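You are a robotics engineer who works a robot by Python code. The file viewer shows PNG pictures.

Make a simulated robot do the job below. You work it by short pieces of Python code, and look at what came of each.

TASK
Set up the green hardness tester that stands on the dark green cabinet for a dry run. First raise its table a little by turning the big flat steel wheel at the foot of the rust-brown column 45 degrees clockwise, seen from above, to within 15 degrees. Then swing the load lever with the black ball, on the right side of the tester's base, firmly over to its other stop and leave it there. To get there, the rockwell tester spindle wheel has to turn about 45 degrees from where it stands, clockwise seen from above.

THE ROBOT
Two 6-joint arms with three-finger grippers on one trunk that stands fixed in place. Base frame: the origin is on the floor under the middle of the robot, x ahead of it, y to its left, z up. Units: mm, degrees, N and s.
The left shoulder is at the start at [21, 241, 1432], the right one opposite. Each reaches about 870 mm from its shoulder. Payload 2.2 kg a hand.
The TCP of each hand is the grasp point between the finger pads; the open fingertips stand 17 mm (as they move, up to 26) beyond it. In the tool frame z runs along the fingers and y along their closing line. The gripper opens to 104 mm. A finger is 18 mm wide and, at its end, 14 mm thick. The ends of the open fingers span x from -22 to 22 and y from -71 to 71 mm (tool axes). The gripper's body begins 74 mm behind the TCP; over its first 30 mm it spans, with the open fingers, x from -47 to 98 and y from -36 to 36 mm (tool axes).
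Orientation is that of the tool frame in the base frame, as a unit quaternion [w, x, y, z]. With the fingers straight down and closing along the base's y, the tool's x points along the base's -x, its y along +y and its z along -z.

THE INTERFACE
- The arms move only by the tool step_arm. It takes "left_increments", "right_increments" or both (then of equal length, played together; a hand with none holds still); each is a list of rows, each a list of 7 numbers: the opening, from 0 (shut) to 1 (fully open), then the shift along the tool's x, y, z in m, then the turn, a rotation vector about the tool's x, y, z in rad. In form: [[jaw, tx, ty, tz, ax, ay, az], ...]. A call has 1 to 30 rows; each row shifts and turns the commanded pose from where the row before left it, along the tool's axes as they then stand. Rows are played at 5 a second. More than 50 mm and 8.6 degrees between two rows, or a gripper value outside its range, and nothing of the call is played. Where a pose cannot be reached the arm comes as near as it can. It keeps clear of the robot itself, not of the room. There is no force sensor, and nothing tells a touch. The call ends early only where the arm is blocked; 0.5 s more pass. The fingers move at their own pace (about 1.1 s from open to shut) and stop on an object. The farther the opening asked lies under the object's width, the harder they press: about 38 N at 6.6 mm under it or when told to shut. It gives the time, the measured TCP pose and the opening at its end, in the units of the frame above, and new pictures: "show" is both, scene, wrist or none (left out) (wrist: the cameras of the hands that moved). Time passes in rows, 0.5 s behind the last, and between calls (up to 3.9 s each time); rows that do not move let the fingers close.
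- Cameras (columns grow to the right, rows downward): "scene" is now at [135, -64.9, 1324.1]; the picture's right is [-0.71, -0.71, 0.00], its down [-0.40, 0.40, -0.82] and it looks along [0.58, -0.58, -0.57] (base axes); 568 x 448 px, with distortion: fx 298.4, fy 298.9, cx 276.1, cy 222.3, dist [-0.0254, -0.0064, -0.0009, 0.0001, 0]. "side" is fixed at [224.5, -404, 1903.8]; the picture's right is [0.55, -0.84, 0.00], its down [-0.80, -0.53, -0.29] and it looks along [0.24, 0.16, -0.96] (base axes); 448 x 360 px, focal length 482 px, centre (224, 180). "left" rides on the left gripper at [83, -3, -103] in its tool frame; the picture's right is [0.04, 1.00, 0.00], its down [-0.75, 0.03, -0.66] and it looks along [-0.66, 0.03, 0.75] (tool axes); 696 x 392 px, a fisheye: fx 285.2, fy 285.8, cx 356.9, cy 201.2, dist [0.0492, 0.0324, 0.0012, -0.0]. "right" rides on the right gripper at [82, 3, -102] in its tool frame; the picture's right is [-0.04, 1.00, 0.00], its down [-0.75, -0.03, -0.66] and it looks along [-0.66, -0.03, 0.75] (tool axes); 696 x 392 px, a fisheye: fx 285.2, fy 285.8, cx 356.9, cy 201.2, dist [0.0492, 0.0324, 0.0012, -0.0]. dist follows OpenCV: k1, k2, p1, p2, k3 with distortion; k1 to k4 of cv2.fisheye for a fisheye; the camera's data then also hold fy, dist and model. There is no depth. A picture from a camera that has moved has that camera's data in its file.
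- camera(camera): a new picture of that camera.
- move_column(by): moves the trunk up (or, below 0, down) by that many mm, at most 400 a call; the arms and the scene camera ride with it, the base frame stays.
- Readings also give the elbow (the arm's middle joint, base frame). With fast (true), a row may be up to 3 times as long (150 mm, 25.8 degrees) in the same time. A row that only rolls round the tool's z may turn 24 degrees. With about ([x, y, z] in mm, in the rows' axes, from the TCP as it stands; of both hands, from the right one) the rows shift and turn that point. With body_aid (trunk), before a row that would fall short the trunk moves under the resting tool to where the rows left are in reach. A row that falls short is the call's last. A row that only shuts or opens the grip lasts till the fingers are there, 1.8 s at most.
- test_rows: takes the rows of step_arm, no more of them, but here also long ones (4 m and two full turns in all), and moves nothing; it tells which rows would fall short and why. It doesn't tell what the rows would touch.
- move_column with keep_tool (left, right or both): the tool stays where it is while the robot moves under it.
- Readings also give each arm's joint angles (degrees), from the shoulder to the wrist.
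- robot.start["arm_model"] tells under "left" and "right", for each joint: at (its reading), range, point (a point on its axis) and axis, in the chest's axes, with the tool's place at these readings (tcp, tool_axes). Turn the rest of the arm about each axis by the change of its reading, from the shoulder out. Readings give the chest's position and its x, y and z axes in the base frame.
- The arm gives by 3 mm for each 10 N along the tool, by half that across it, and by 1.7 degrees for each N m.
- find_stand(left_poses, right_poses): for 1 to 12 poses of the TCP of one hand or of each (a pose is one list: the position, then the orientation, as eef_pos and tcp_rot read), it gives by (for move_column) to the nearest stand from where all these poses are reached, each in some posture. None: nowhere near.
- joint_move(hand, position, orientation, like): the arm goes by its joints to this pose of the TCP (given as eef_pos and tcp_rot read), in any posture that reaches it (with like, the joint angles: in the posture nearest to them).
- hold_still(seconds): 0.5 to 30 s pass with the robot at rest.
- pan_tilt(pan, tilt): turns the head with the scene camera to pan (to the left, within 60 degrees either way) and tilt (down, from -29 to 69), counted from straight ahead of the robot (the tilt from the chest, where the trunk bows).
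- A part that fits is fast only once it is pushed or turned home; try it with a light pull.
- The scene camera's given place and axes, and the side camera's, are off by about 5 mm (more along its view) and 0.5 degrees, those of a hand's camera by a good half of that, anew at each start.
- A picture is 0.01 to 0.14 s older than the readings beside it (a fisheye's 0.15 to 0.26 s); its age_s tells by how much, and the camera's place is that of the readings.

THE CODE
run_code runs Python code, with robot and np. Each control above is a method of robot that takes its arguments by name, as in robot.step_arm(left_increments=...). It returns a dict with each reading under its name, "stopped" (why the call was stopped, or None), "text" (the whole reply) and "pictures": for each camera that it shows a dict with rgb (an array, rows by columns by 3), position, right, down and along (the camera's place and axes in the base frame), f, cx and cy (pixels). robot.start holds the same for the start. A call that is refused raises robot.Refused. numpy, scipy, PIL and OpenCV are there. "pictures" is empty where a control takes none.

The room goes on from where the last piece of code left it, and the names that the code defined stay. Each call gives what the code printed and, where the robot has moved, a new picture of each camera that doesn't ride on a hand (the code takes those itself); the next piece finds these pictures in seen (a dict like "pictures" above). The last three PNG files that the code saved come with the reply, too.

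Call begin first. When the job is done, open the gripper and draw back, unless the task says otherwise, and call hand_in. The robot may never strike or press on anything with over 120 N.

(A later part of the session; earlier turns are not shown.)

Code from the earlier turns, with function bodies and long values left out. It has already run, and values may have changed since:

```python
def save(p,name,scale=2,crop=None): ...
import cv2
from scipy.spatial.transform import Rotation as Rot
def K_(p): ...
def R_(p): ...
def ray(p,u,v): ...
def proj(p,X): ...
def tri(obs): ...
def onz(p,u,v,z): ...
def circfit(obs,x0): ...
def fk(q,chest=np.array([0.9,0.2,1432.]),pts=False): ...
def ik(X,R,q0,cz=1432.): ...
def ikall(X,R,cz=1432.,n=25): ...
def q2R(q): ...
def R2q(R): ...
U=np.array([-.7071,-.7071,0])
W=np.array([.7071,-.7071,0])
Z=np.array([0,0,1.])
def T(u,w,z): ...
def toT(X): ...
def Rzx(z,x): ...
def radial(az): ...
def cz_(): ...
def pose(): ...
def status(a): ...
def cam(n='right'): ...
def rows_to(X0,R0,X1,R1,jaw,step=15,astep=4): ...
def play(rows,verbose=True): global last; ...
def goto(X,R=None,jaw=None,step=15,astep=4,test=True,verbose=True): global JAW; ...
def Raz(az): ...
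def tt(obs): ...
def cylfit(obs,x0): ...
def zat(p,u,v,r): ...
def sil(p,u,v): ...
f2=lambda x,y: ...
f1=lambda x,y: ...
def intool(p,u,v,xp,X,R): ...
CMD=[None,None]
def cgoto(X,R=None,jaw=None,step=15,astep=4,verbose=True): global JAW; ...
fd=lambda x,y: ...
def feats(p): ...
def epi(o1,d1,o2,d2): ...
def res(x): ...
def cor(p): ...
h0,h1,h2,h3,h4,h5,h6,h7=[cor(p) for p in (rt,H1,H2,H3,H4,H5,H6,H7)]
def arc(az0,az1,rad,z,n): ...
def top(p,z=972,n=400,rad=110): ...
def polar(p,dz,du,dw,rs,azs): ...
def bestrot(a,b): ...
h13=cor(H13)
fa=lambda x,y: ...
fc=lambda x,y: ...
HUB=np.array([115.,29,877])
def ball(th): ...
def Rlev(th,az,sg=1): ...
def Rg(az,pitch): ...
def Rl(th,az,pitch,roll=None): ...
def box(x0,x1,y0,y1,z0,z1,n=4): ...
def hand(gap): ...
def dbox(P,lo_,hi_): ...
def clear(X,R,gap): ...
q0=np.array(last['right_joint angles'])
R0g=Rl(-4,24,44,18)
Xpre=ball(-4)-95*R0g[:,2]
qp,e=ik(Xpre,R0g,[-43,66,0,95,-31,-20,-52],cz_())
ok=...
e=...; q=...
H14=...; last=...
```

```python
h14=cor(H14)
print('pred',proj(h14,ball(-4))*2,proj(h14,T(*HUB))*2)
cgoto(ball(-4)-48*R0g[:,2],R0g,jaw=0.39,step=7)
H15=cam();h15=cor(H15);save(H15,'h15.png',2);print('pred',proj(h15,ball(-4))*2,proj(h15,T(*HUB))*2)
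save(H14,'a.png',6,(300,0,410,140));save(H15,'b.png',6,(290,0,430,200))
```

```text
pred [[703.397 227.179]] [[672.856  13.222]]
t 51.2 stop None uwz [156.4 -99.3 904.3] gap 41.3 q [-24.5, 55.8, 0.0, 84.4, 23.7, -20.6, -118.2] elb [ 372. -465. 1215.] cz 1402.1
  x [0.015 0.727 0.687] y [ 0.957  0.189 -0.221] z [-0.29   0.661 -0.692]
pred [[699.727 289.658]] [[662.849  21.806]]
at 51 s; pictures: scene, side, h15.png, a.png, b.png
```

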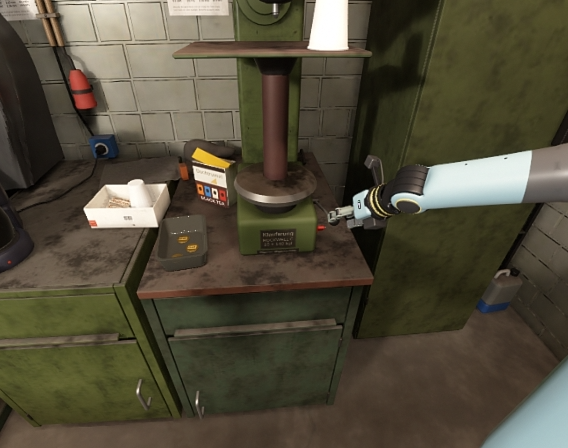

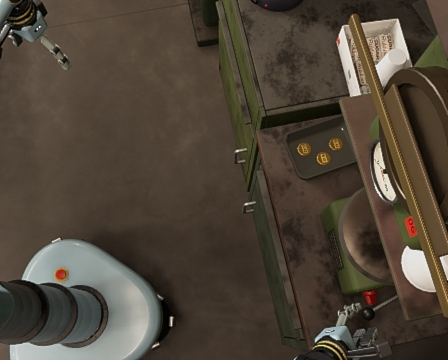

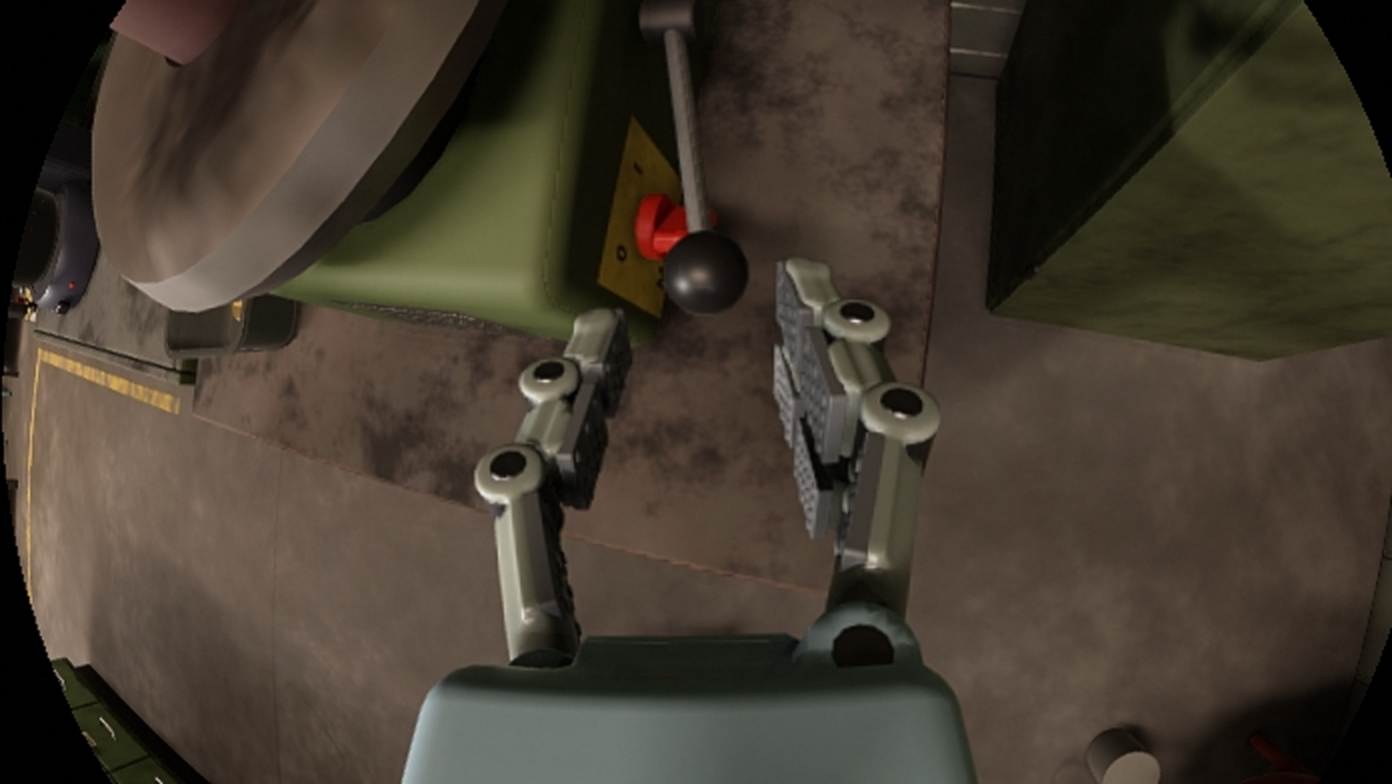

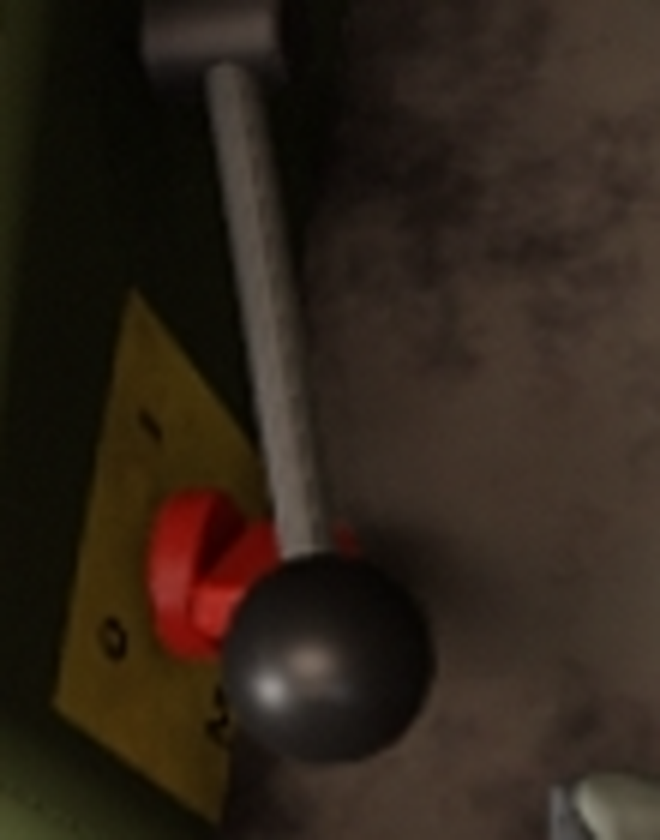

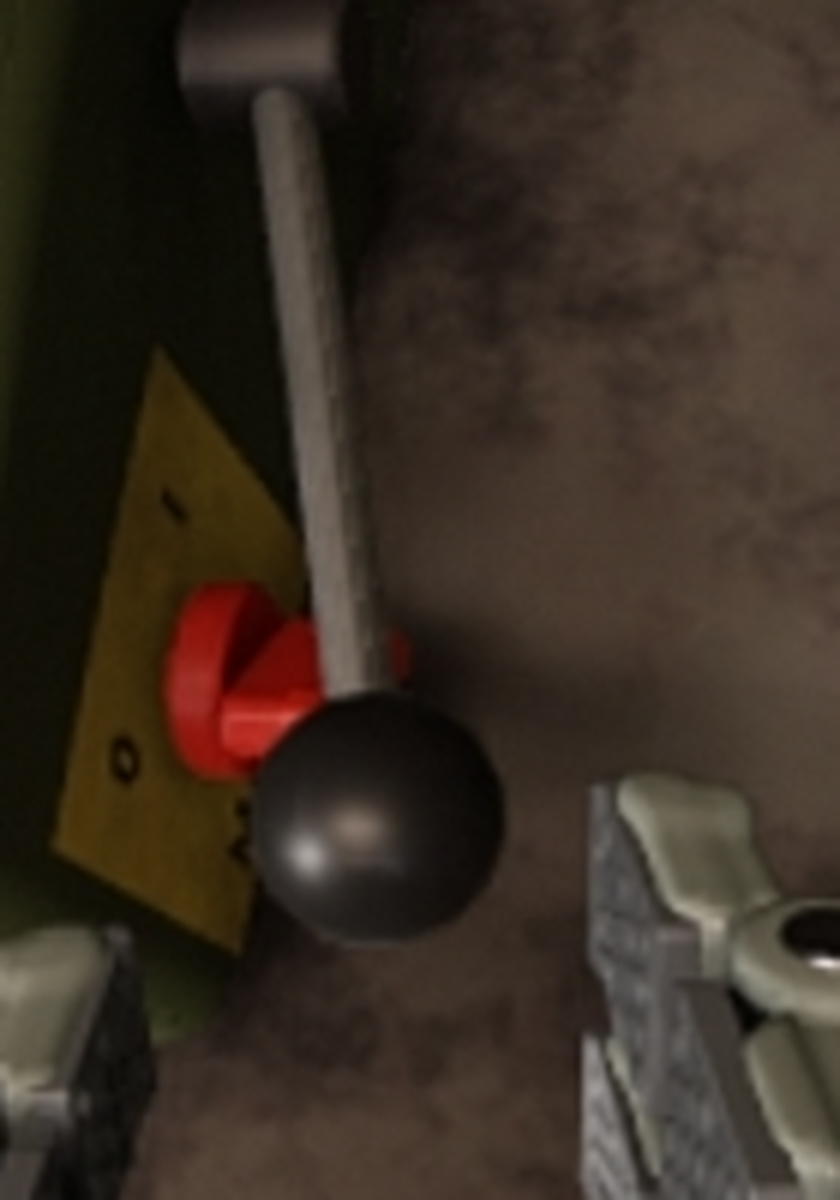

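```python
b14=(h14,354.4,108.9);b15=(h15,352.6,135.9)
print('all',tt([b14,b15,(h1,594/2-.25,411/2-.25),(h2,590/2-.25,557/2-.25),(h0,*fc(236,213)),(h4,411/2,402/2)]))
print('pair',tt([b14,b15]), tt([b14,b15,(h2,590/2-.25,557/2-.25)]),tt([b14,b15,(h1,594/2-.25,411/2-.25)]))
for b,rp in ((b14,17.5),(b15,20.9)):
    o,d=ray(*b);a1=ray(b[0],b[1]+rp,b[2])[1];a2=ray(b[0],b[1]-rp,b[2])[1];an=np.arccos(a1@a2)/2
    for rb in (13.5,14): print(rb,toT(o+d*rb/np.sin(an)).round(1))
print('hub',tt([(h14,300+215/6,35/6),(h15,290+267/6,55/6),(h13,*fa(673,322)),(h5,*fa(605,497)),(h0,*fc(220,460))]))
X,R=pose()
for n,q,xp in [('k1 c',(550,371),11),('k2 c',(508,465),11),('uk1',(857,312),23),('uk2',(902,402),23)]:
    print(n,intool(h15,*q,xp,X,R))
```

```text
all (array([142.9, -63.2, 868.8]), [0.9, 2.4, 1.6, 0.1, 0.9, 3.2])
pair (array([137.9, -56.6, 852.1]), [0.2, 0.2]) (array([143.2, -61.6, 868.4]), [0.8, 0.9, 0.3]) (array([143.8, -62.1, 870.1]), [0.8, 1.1, 0.4])
13.5 [142.8 -61.7 866.5]
14 [140.3 -59.  859. ]
13.5 [141.2 -59.4 863.5]
14 [139.2 -57.8 857.1]
hub (array([114.1,  30.6, 876.3]), [0.2, 2.6, 1.3, 0.9, 1.7])
k1 c [ 11.  -33.2  -3.4]
k2 c [ 11.  -35.7 -32.8]
uk1 [23.  36.2 -2.8]
uk2 [ 23.   38.4 -32.2]
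at 51 s; pictures: none, as the robot has not moved
```

```python
HUB=np.array([114.,32,875]);LR=94.;UB=142.8;TH=-4.5
cgoto(ball(TH)-40*R0g[:,2]+1.5*R0g[:,1],R0g,step=5,verbose=False)
cgoto(ball(TH)-7*R0g[:,2]+1.5*R0g[:,1],R0g,step=5)
H16=cam();h16=cor(H16);save(H16,'h16.png',2);print('pred',proj(h16,ball(TH))*2,proj(h16,T(*HUB))*2)
X,R=pose();print('ball in tool',R.T@(ball(TH)-X))
S16=cam('scene');save(S16,'s16.png',8,(280,170,400,260));D16=cam('side');save(D16,'d16.png',8,(320,260,420,360))
```

```text
t 53.7 stop None uwz [145.1 -66.  871.9] gap 40.7 q [-11.5, 47.2, 0.0, 70.6, 39.9, -20.1, -146.7] elb [ 325. -465. 1169.] cz 1402.1
  x [0.015 0.727 0.687] y [ 0.957  0.189 -0.221] z [-0.29   0.661 -0.692]
pred [[695.532 373.336]] [[644.814  37.063]]
ball in tool [ 0.178 -0.44   6.49 ]
at 54 s; pictures: scene, side, h16.png, s16.png, d16.png
```

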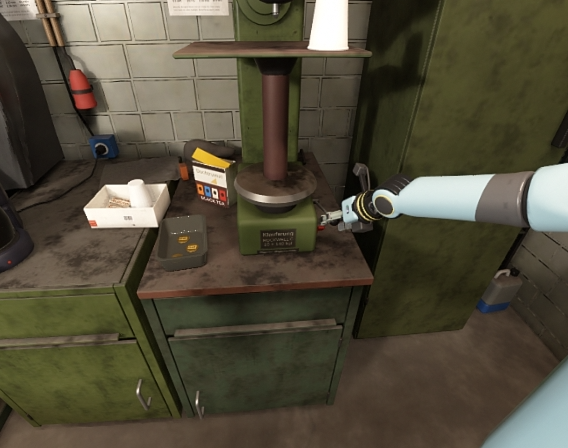

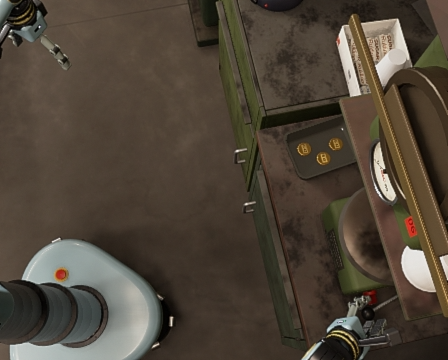

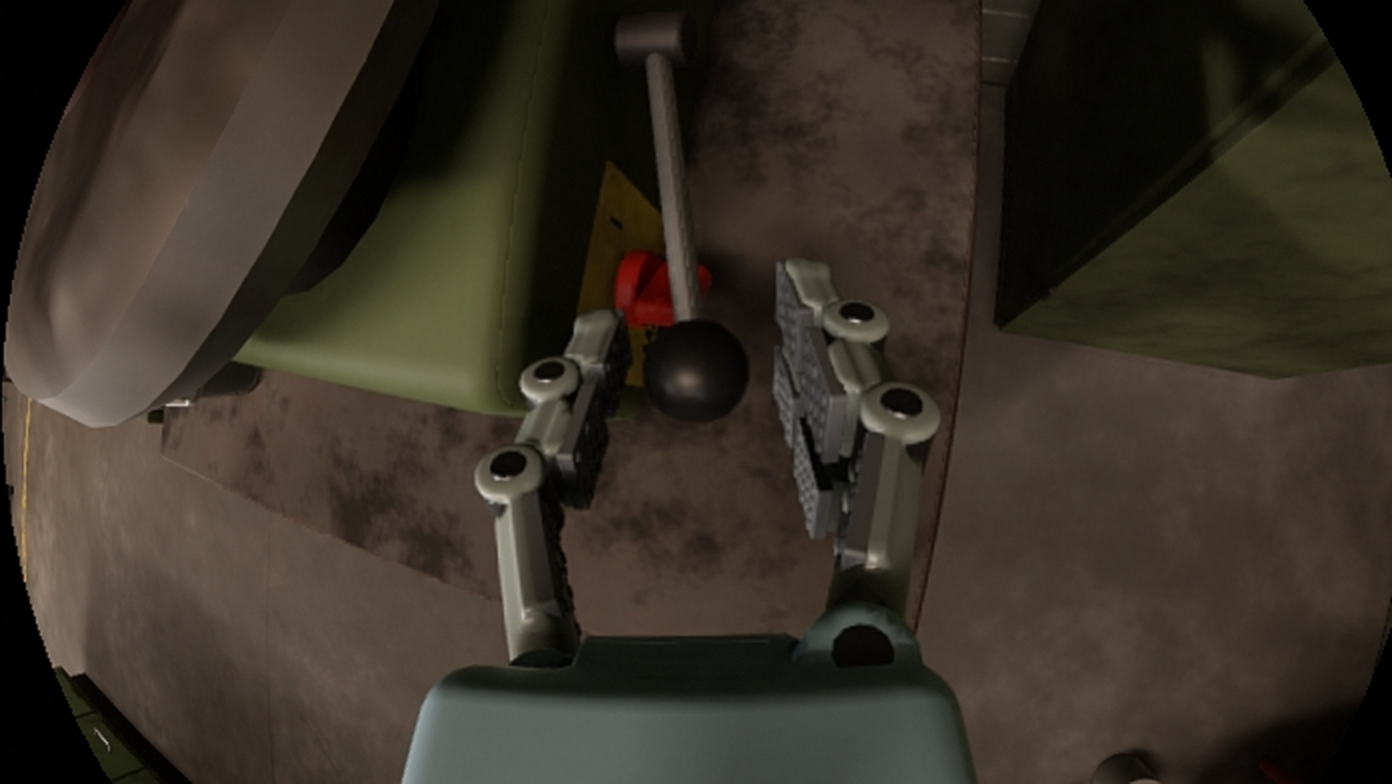

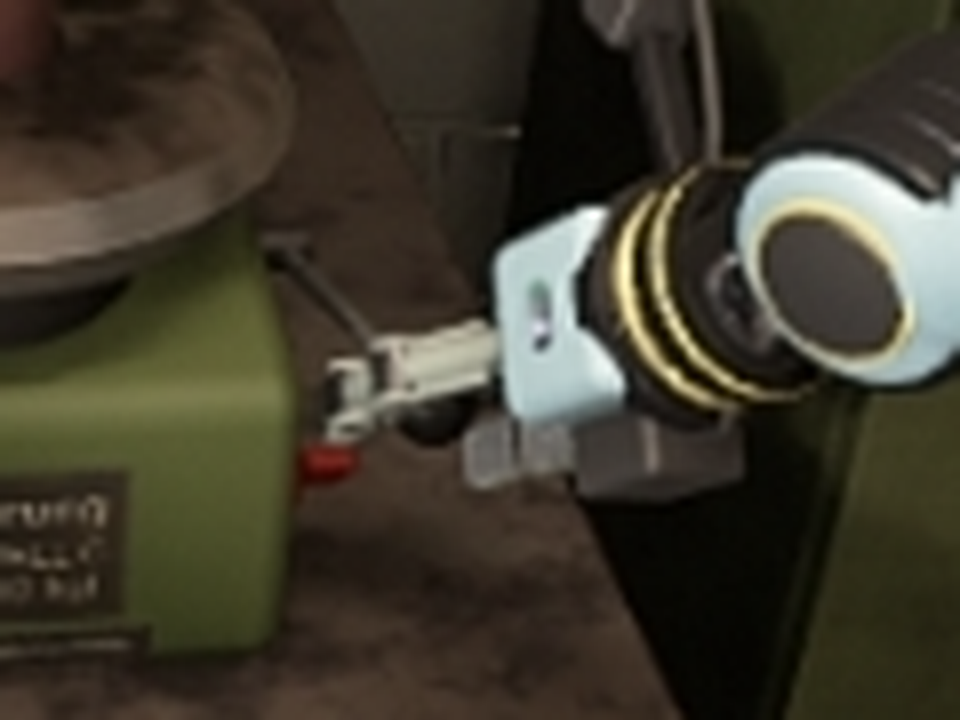

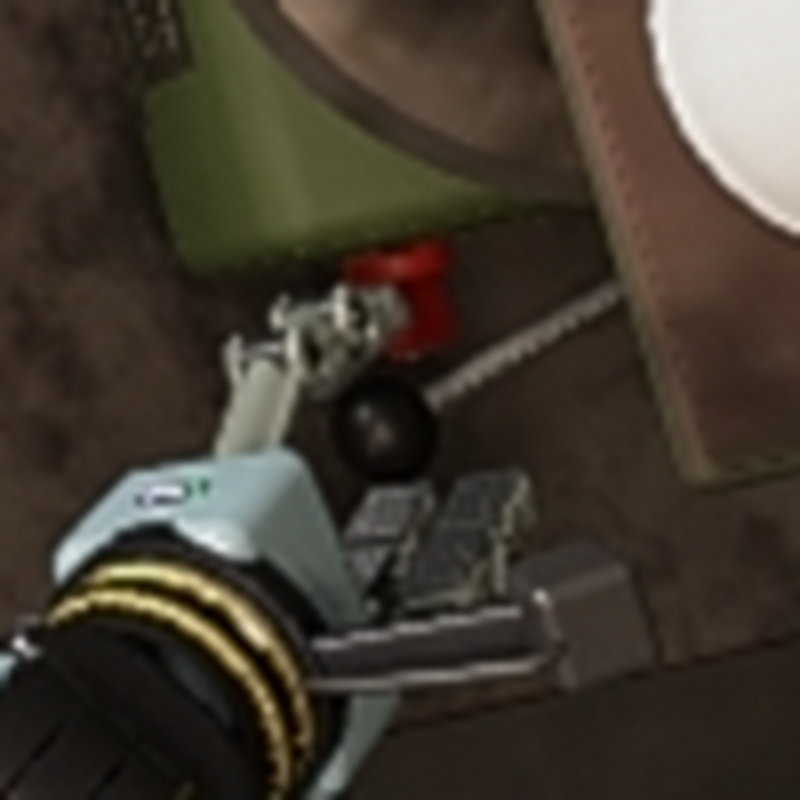

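```python
OFF=-10*R0g[:,2]+1.0*R0g[:,1]
cgoto(ball(TH)+OFF,R0g,step=5)
for j in (0.27,0.0):
    JAW=j;play([[j,0,0,0,0,0,0]]*2)
H17=cam();h17=cor(H17);save(H17,'h17.png',2)
XG,RG=pose();print('lag',toT(XG)-toT(CMD[0]))
D17=cam('side');save(D17,'d17.png',8,(320,260,420,360))
```

```text
t 54.2 stop None uwz [145.7 -67.6 876.5] gap 41.2 q [-12.2, 47.7, 0.0, 71.8, 38.6, -20.4, -144.6] elb [ 329. -464. 1171.] cz 1402.1
  x [0.015 0.727 0.687] y [ 0.957  0.189 -0.221] z [-0.29   0.661 -0.692]
t 55.0 stop None uwz [146.  -66.8 875.3] gap 27.9 q [-12.1, 47.6, 0.0, 71.6, 38.7, -20.3, -144.9] elb [ 329. -464. 1171.] cz 1402.1
  x [0.015 0.727 0.687] y [ 0.957  0.189 -0.221] z [-0.29   0.661 -0.692]
t 56.0 stop None uwz [144.7 -67.9 874.9] gap 23.9 q [-12.2, 47.7, 0.0, 71.8, 38.9, -20.2, -145.1] elb [ 329. -464. 1171.] cz 1402.1
  x [0.012 0.728 0.686] y [ 0.957  0.19  -0.219] z [-0.29   0.659 -0.694]
lag [-2.007  0.208  0.551]
at 56 s; pictures: scene, side, h17.png, d17.png
```

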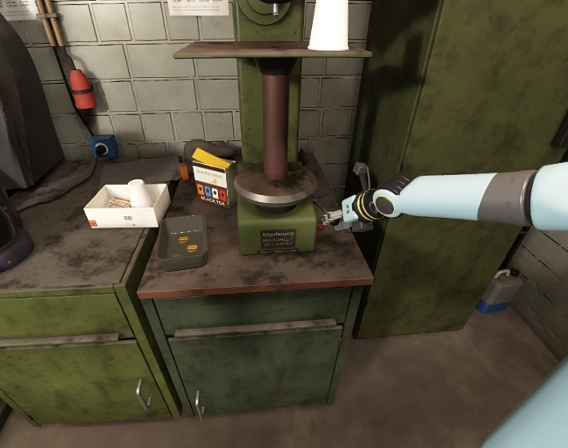

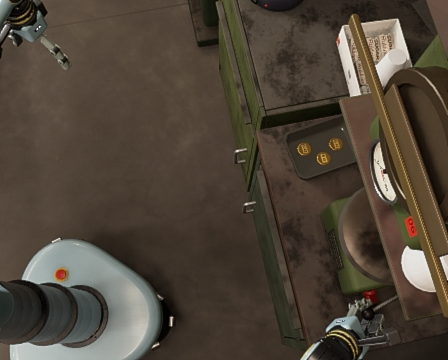

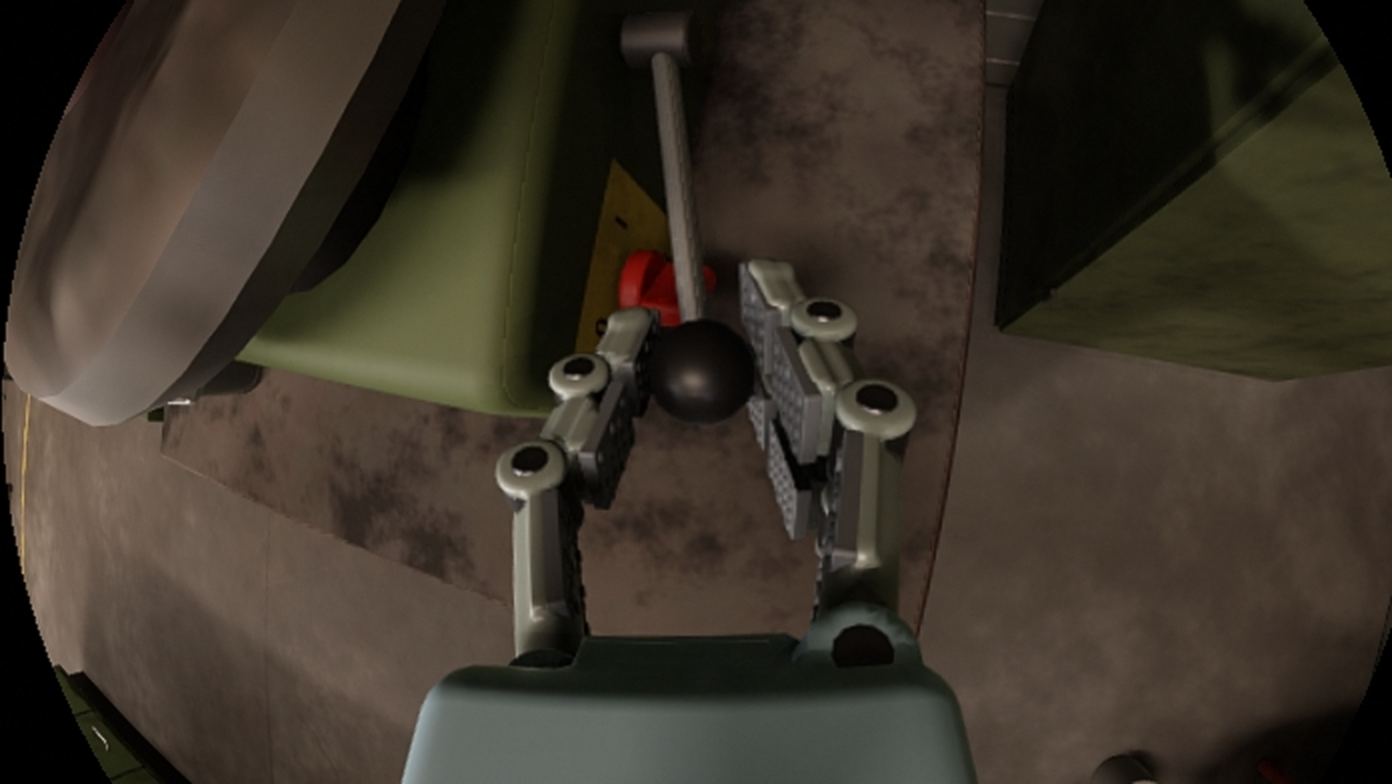

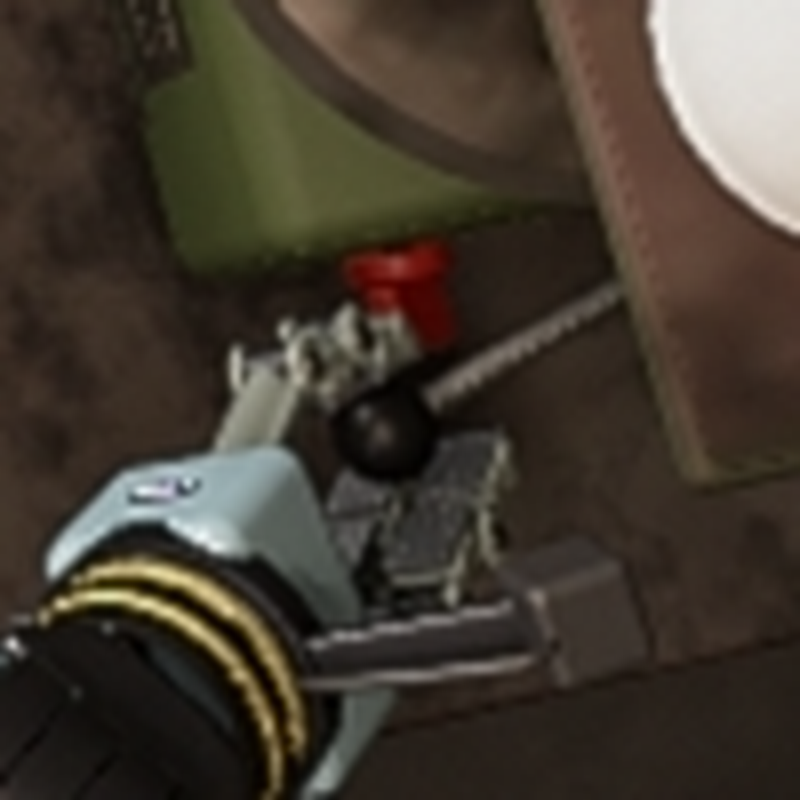

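```python
OFF=OFF-1.2*U
def swing(th1,n=2):
    global TH
    rows=[];X0,R0=CMD
    for th in np.linspace(TH,th1,n+1)[1:]:
        X1=ball(th)+OFF;rows+=rows_to(X0,R0,X1,R0,JAW,100,8);X0=X1
    play(rows,False);CMD[0]=X0;TH=th1
    if 'out of reach' in last['text'] or last['stopped']: print('!!',last['text'])
    X,R=pose();e=X-CMD[0];a=np.radians(TH);tan=W*np.sin(a)+Z*np.cos(a);rad=-W*np.cos(a)+Z*np.sin(a)
    print('th',round(TH,1),'lag tan %.1f rad %.1f u %.1f'%(e@tan,e@rad,e@U),'rot',np.degrees(Rot.from_matrix(CMD[1].T@R).as_rotvec()).round(1),'gap',last['right_finger_gap'],'q',last['right_joint angles'])
    return e@tan
for k in range(3):
    l=swing(TH+2.5)
    if l<-4: break
H18=cam();save(H18,'h18.png',2);S18=cam('scene');save(S18,'s18.png',8,(280,170,400,260))
```

```text
th -2.0 lag tan 1.1 rad -0.8 u 1.0 rot [-0.2 -0.3  0.3] gap 23.9 q [-12.5, 48.2, 0.0, 72.6, 38.7, -21.1, -143.8]
th 0.5 lag tan -2.3 rad -0.4 u -0.9 rot [-0.2 -0.1  0.5] gap 23.9 q [-12.9, 48.6, 0.0, 73.3, 37.7, -21.4, -142.0]
th 3.0 lag tan -1.1 rad -0.6 u -0.3 rot [-0.4 -0.2  0.8] gap 23.9 q [-13.4, 49.3, 0.0, 74.2, 37.1, -21.7, -140.4]
at 58 s; pictures: scene, side, h18.png, s18.png
```

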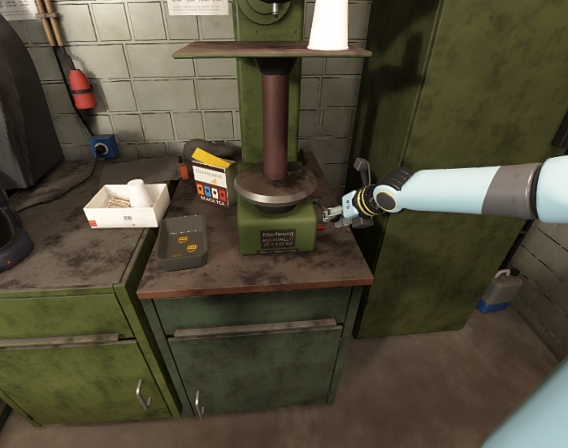

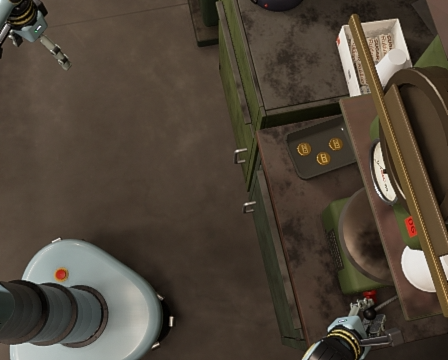

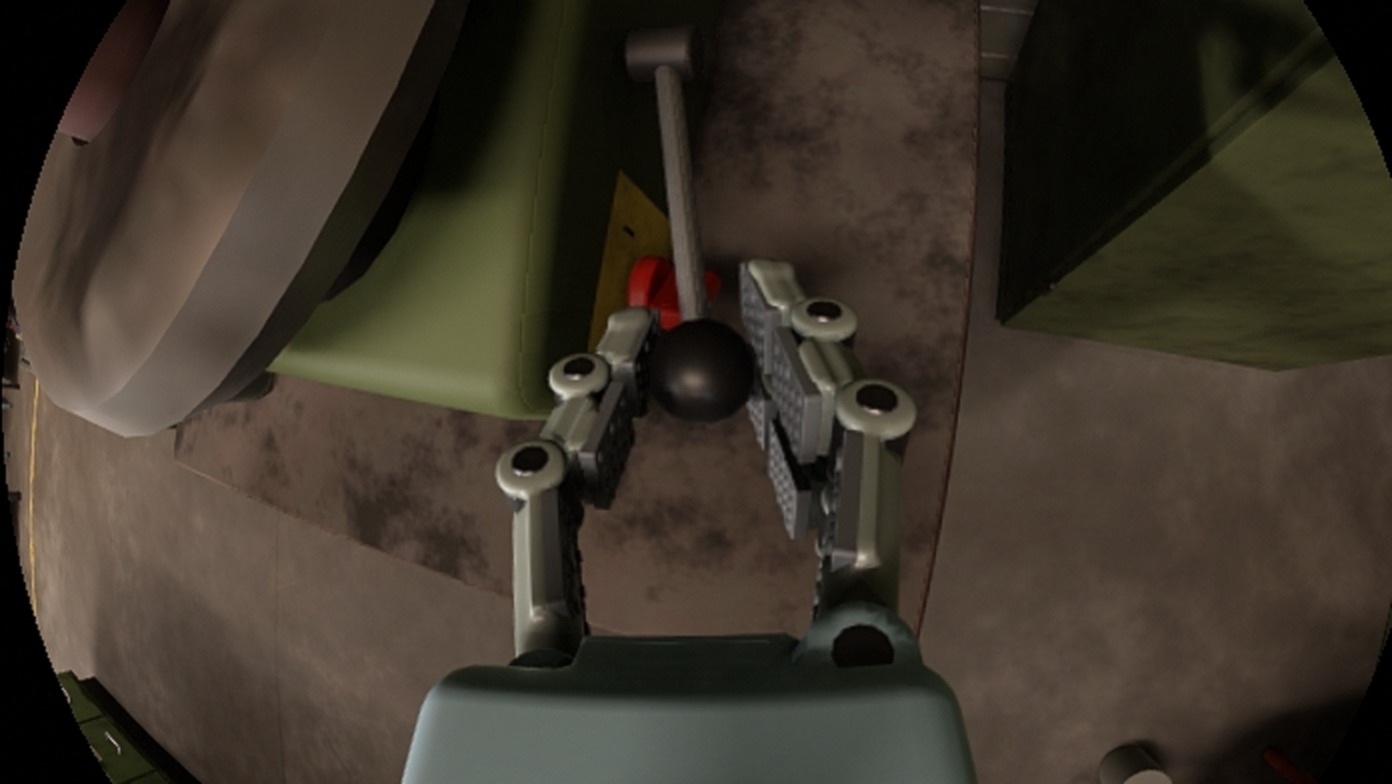

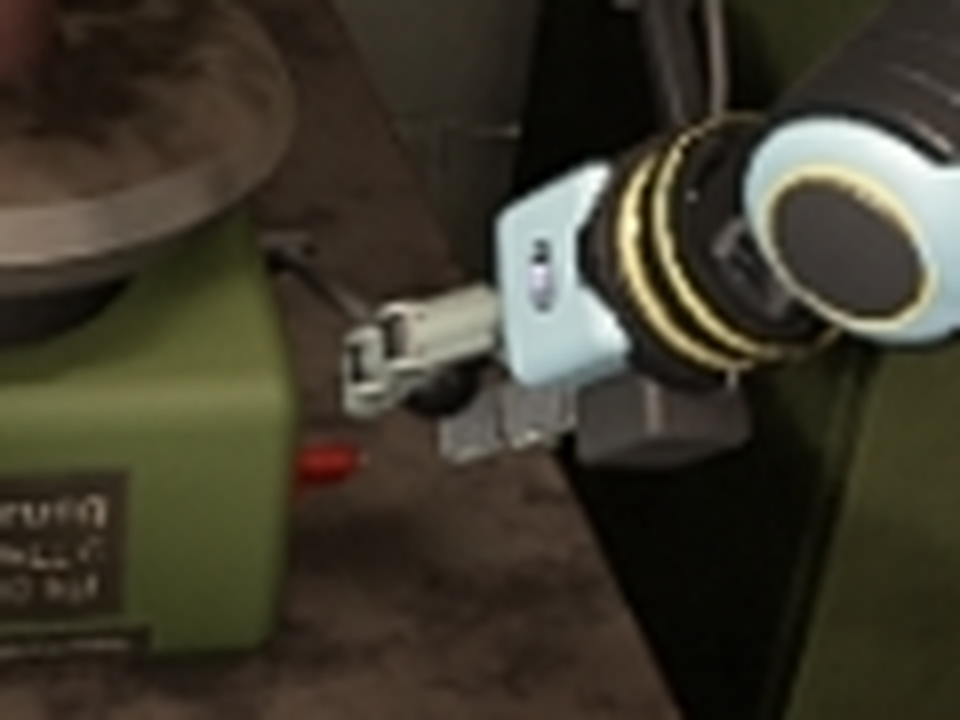

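```python
for k in range(8):
    l=swing(TH+3)
    if l<-4 or abs(last['right_finger_gap']-23.9)>1.5: break
H19=cam();save(H19,'h19.png',2);S19=cam('scene');save(S19,'s19.png',8,(280,150,400,240))
```

```text
th 6.0 lag tan -1.0 rad -0.2 u -0.9 rot [-0.3 -0.1  0.9] gap 23.8 q [-13.9, 50.1, 0.0, 75.2, 36.7, -22.1, -138.9]
th 9.0 lag tan -1.0 rad -2.4 u 0.0 rot [-0.3 -0.1  0.9] gap 23.8 q [-14.5, 51.0, 0.0, 76.1, 36.5, -22.3, -137.7]
th 12.0 lag tan -1.7 rad -1.1 u -0.7 rot [-0.3 -0.1  0.9] gap 23.8 q [-14.9, 51.6, 0.0, 76.7, 36.5, -22.6, -136.8]
th 15.0 lag tan -1.4 rad -1.6 u -0.3 rot [-0.1 -0.2  0.8] gap 23.8 q [-15.2, 52.5, 0.0, 77.4, 36.6, -22.9, -136.0]
th 18.0 lag tan -1.1 rad -0.7 u -1.2 rot [-0.2 -0.1  0.8] gap 23.8 q [-15.5, 53.2, 0.0, 78.0, 36.6, -23.2, -135.3]
th 21.0 lag tan -0.5 rad -2.0 u 0.1 rot [-0.1 -0.2  0.8] gap 23.8 q [-15.6, 54.0, 0.0, 78.5, 37.0, -23.5, -134.7]
th 24.0 lag tan -0.7 rad -3.3 u -0.8 rot [-0.1 -0.2  0.8] gap 23.8 q [-15.7, 54.5, 0.0, 78.8, 37.2, -23.8, -134.5]
th 27.0 lag tan -2.2 rad -2.3 u -0.7 rot [-0.1 -0.2  0.7] gap 23.8 q [-15.8, 55.2, 0.0, 79.1, 37.7, -24.0, -134.3]
at 64 s; pictures: scene, side, h19.png, s19.png
```

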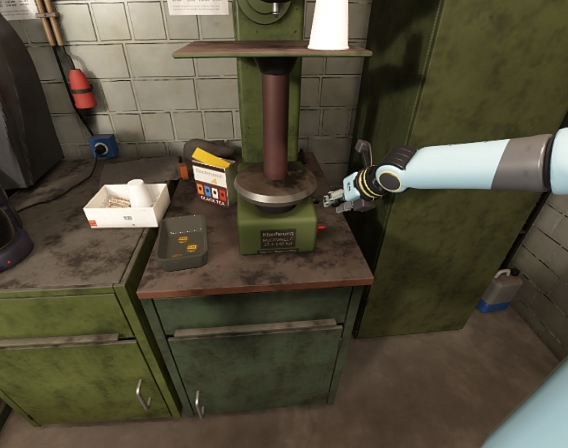

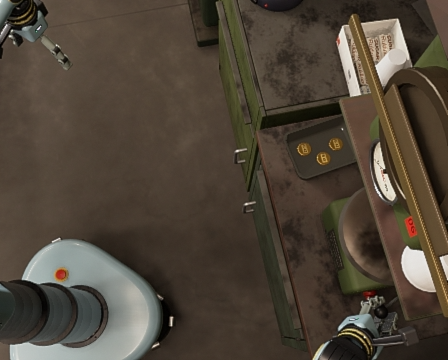

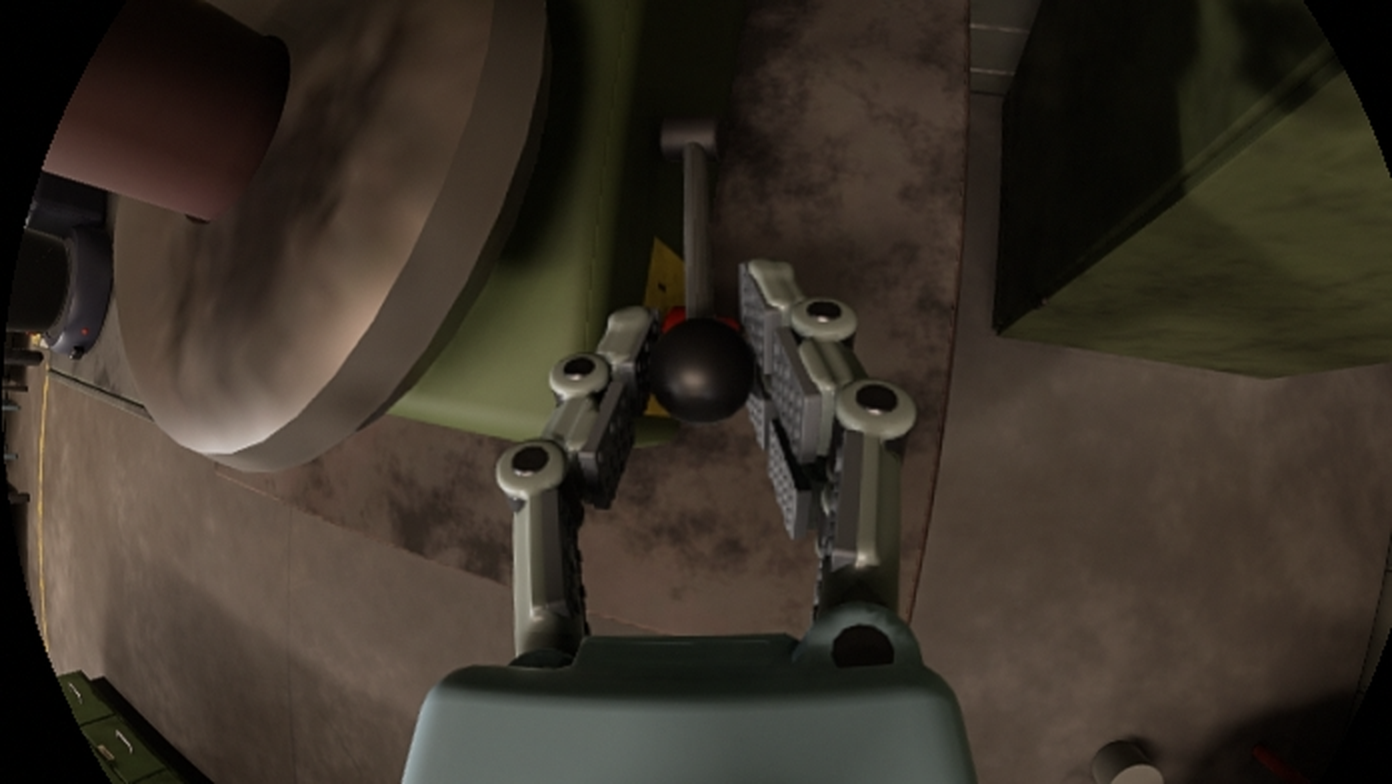

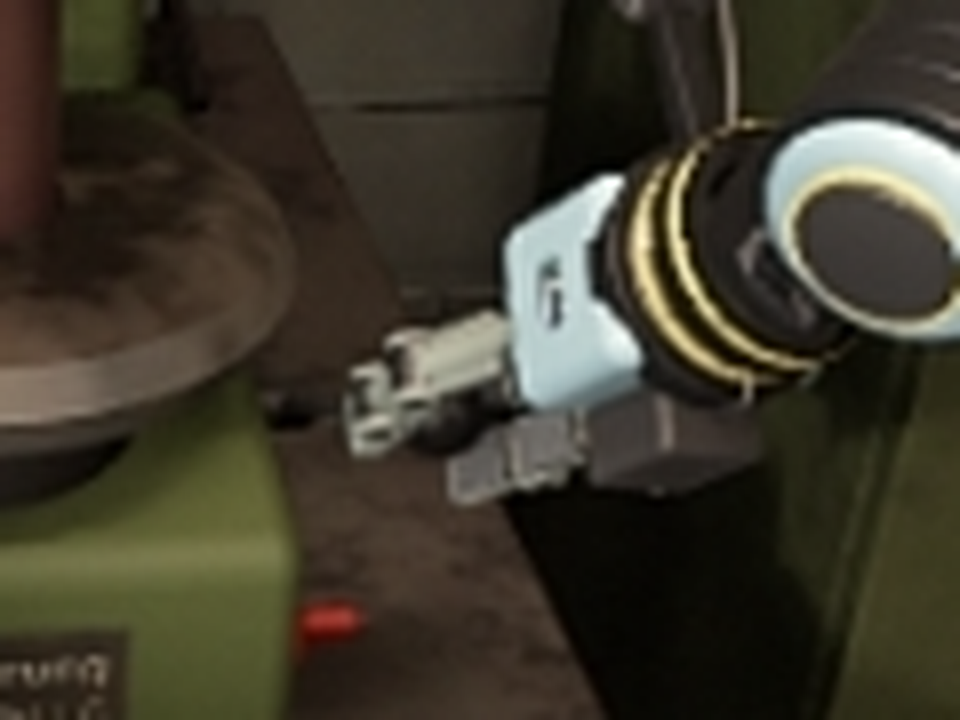

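```python
HUB=np.array([114.,32,871]);LR=93.8
b=toT(CMD[0]-OFF);TH=float(np.degrees(np.arctan2(b[2]-HUB[2],HUB[1]-b[1])));print(TH,np.hypot(b[2]-HUB[2],HUB[1]-b[1]))
for k in range(8):
    l=swing(TH+3)
    if l<-4 or abs(last['right_finger_gap']-23.9)>1.5: break
H20=cam();save(H20,'h20.png',2);S20=cam('scene');save(S20,'s20.png',8,(280,130,400,220))
```

```text
29.130513717180147 95.88135678103646
th 32.1 lag tan -1.2 rad -1.4 u -0.3 rot [ 0.  -0.2  0.8] gap 23.8 q [-15.5, 55.6, 0.0, 78.9, 38.8, -24.2, -135.1]
th 35.1 lag tan -1.4 rad 0.5 u 0.3 rot [ 0.  -0.2  0.8] gap 23.8 q [-15.3, 56.2, 0.0, 79.1, 39.5, -24.5, -135.2]
th 38.1 lag tan -0.3 rad -0.0 u -0.5 rot [ 0.  -0.2  0.7] gap 23.8 q [-15.2, 56.7, 0.0, 79.1, 40.3, -24.7, -135.5]
th 41.1 lag tan -0.8 rad -1.1 u -1.4 rot [ 0.1 -0.3  0.8] gap 23.3 q [-14.7, 57.0, 0.0, 78.7, 41.6, -25.0, -136.7]
th 44.1 lag tan 0.8 rad -1.0 u -0.7 rot [ 0.2 -0.3  0.7] gap 23.3 q [-14.3, 57.5, 0.0, 78.5, 42.7, -25.2, -137.5]
th 47.1 lag tan 0.4 rad -1.0 u -1.2 rot [ 0.2 -0.3  0.7] gap 23.3 q [-13.9, 57.8, 0.0, 78.3, 43.7, -25.5, -138.3]
th 50.1 lag tan -0.7 rad -0.9 u 0.0 rot [ 0.2 -0.3  0.7] gap 23.3 q [-13.4, 58.0, 0.0, 78.0, 44.6, -25.8, -139.1]
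th 53.1 lag tan -2.0 rad -0.4 u -0.0 rot [ 0.2 -0.3  0.7] gap 23.3 q [-12.8, 58.1, 0.0, 77.6, 45.4, -26.1, -140.1]
at 70 s; pictures: scene, side, h20.png, s20.png
```

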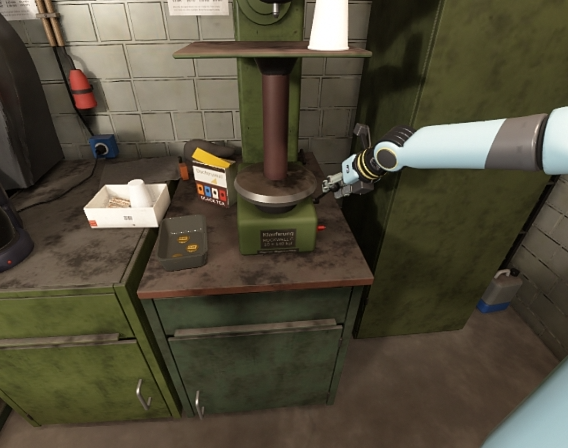

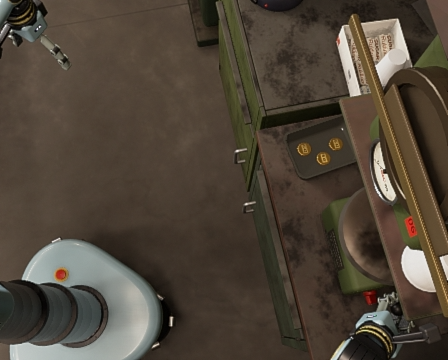

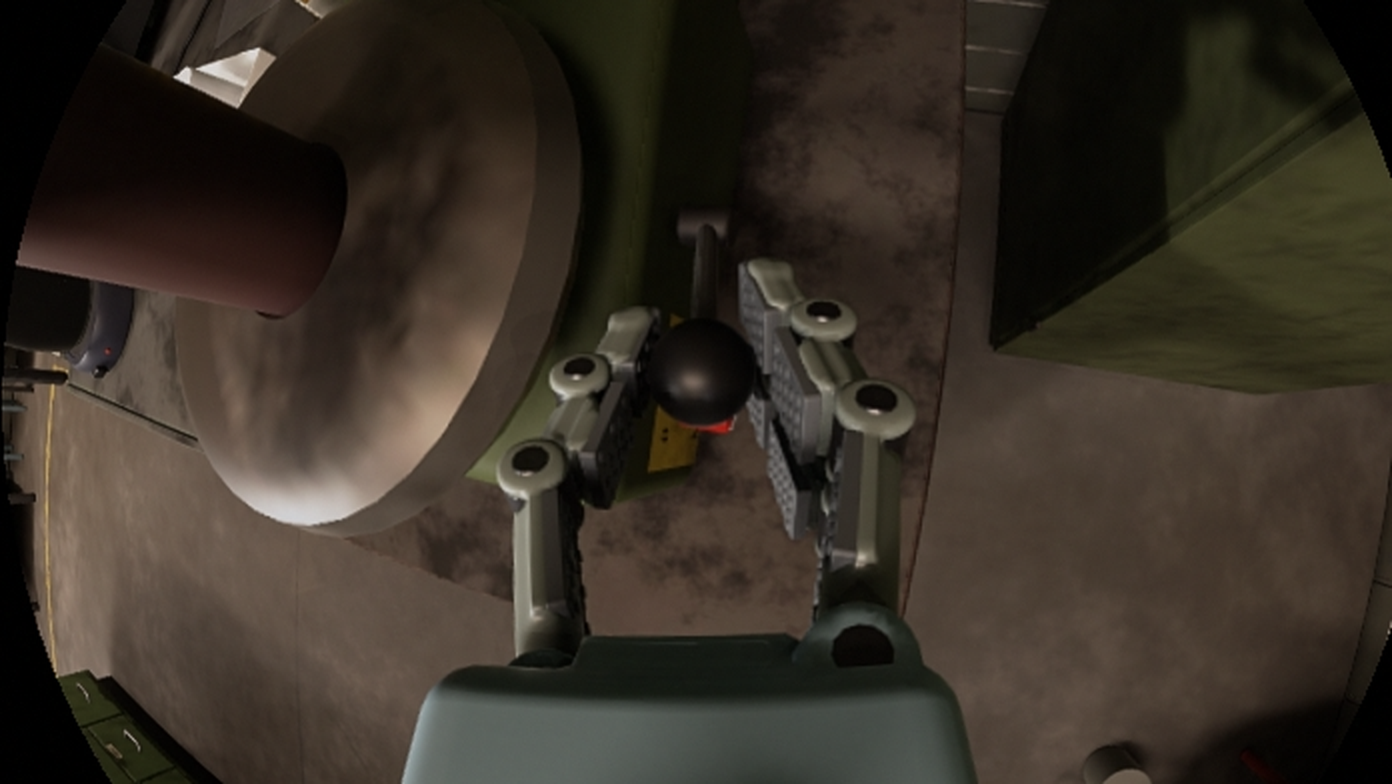

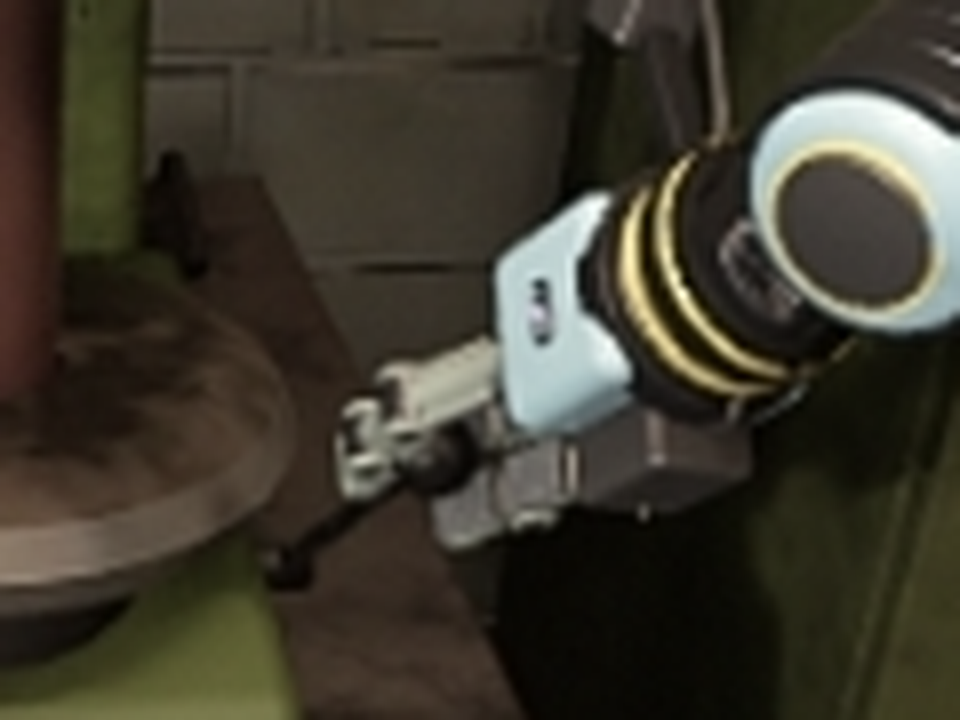

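```python
for k in range(8):
    l=swing(TH+2.5)
    if l<-3.5 or abs(last['right_finger_gap']-23.6)>1.5: break
H21=cam();save(H21,'h21.png',2);S21=cam('scene');save(S21,'s21.png',8,(280,130,400,220))
```

```text
th 55.6 lag tan -6.0 rad -0.7 u -0.0 rot [ 0.2 -0.4  0.6] gap 23.3 q [-12.6, 58.0, 0.0, 77.4, 45.9, -26.2, -140.8]
at 70 s; pictures: scene, side, h21.png, s21.png
```

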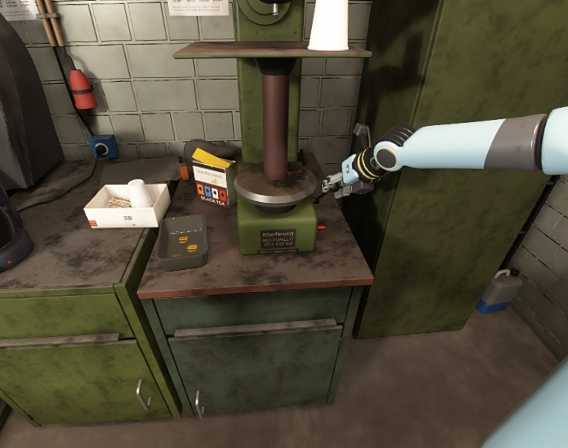

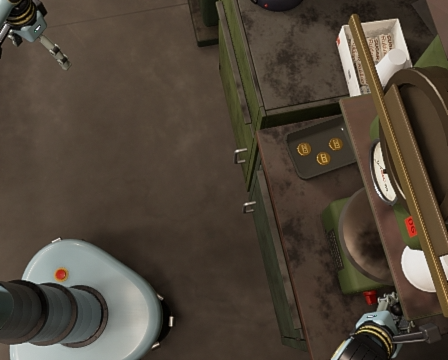

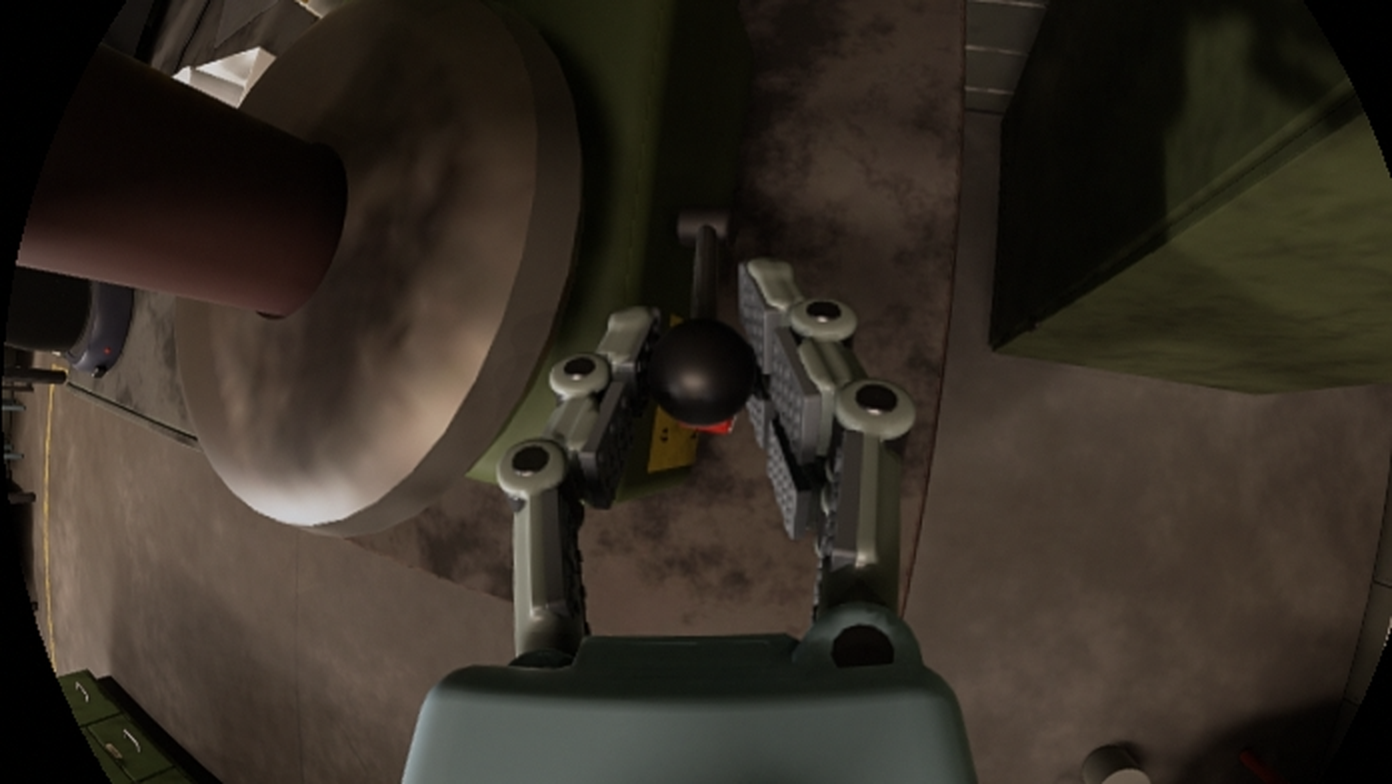

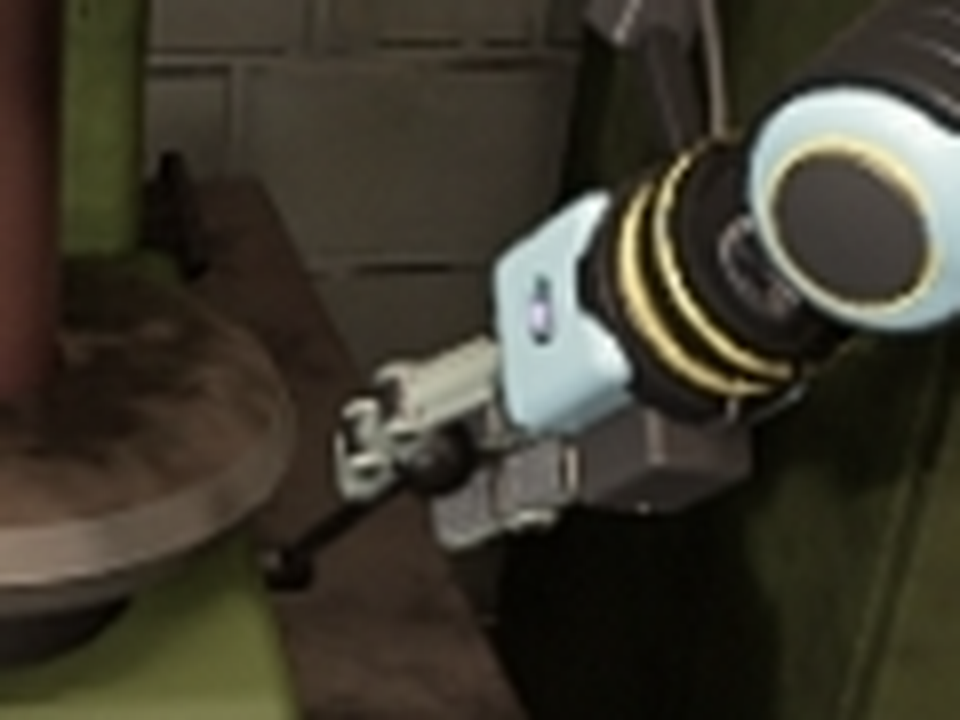

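```python
Xs=pose()[0]
l=swing(TH+1.3);last=robot.hold_still(seconds=0.7);print(toT(Xs),toT(pose()[0]))
H22=cam();save(H22,'h22.png',2)
def shift(p,q,box_):
    g=lambda z:cv2.cvtColor(np.asarray(z['rgb']).astype(np.uint8),cv2.COLOR_RGB2GRAY)[box_[1]:box_[3],box_[0]:box_[2]].astype(np.float32)
    a,b=g(p),g(q);return np.round(cv2.phaseCorrelate(a,b,cv2.createHanningWindow(a.shape[::-1],cv2.CV_32F))[0],2)
for A,B in((H20,H21),(H21,H22)): print('cabinet',shift(A,B,(380,10,470,120)),'hub',shift(A,B,(325,90,380,135)),'ball',shift(A,B,(325,155,380,215)))
l=swing(53.3)
```

```text
th 56.9 lag tan -8.1 rad -0.8 u -0.0 rot [ 0.1 -0.6  0.5] gap 23.3 q [-12.4, 58.0, 0.0, 77.2, 46.5, -26.5, -141.6]
[145.45 -31.89 951.2 ] [145.45 -31.89 951.2 ]
cabinet [-0.08  0.15] hub [-0.01  0.63] ball [-0.07  0.09]
cabinet [ 0.19 -0.93] hub [ 0.09 -0.02] ball [-0.1  0.3]
th 53.3 lag tan -2.2 rad -0.5 u -0.0 rot [ 0.1 -0.4  0.4] gap 23.3 q [-12.7, 58.1, 0.0, 77.5, 45.9, -26.3, -140.9]
at 72 s; pictures: scene, side, h22.png
```

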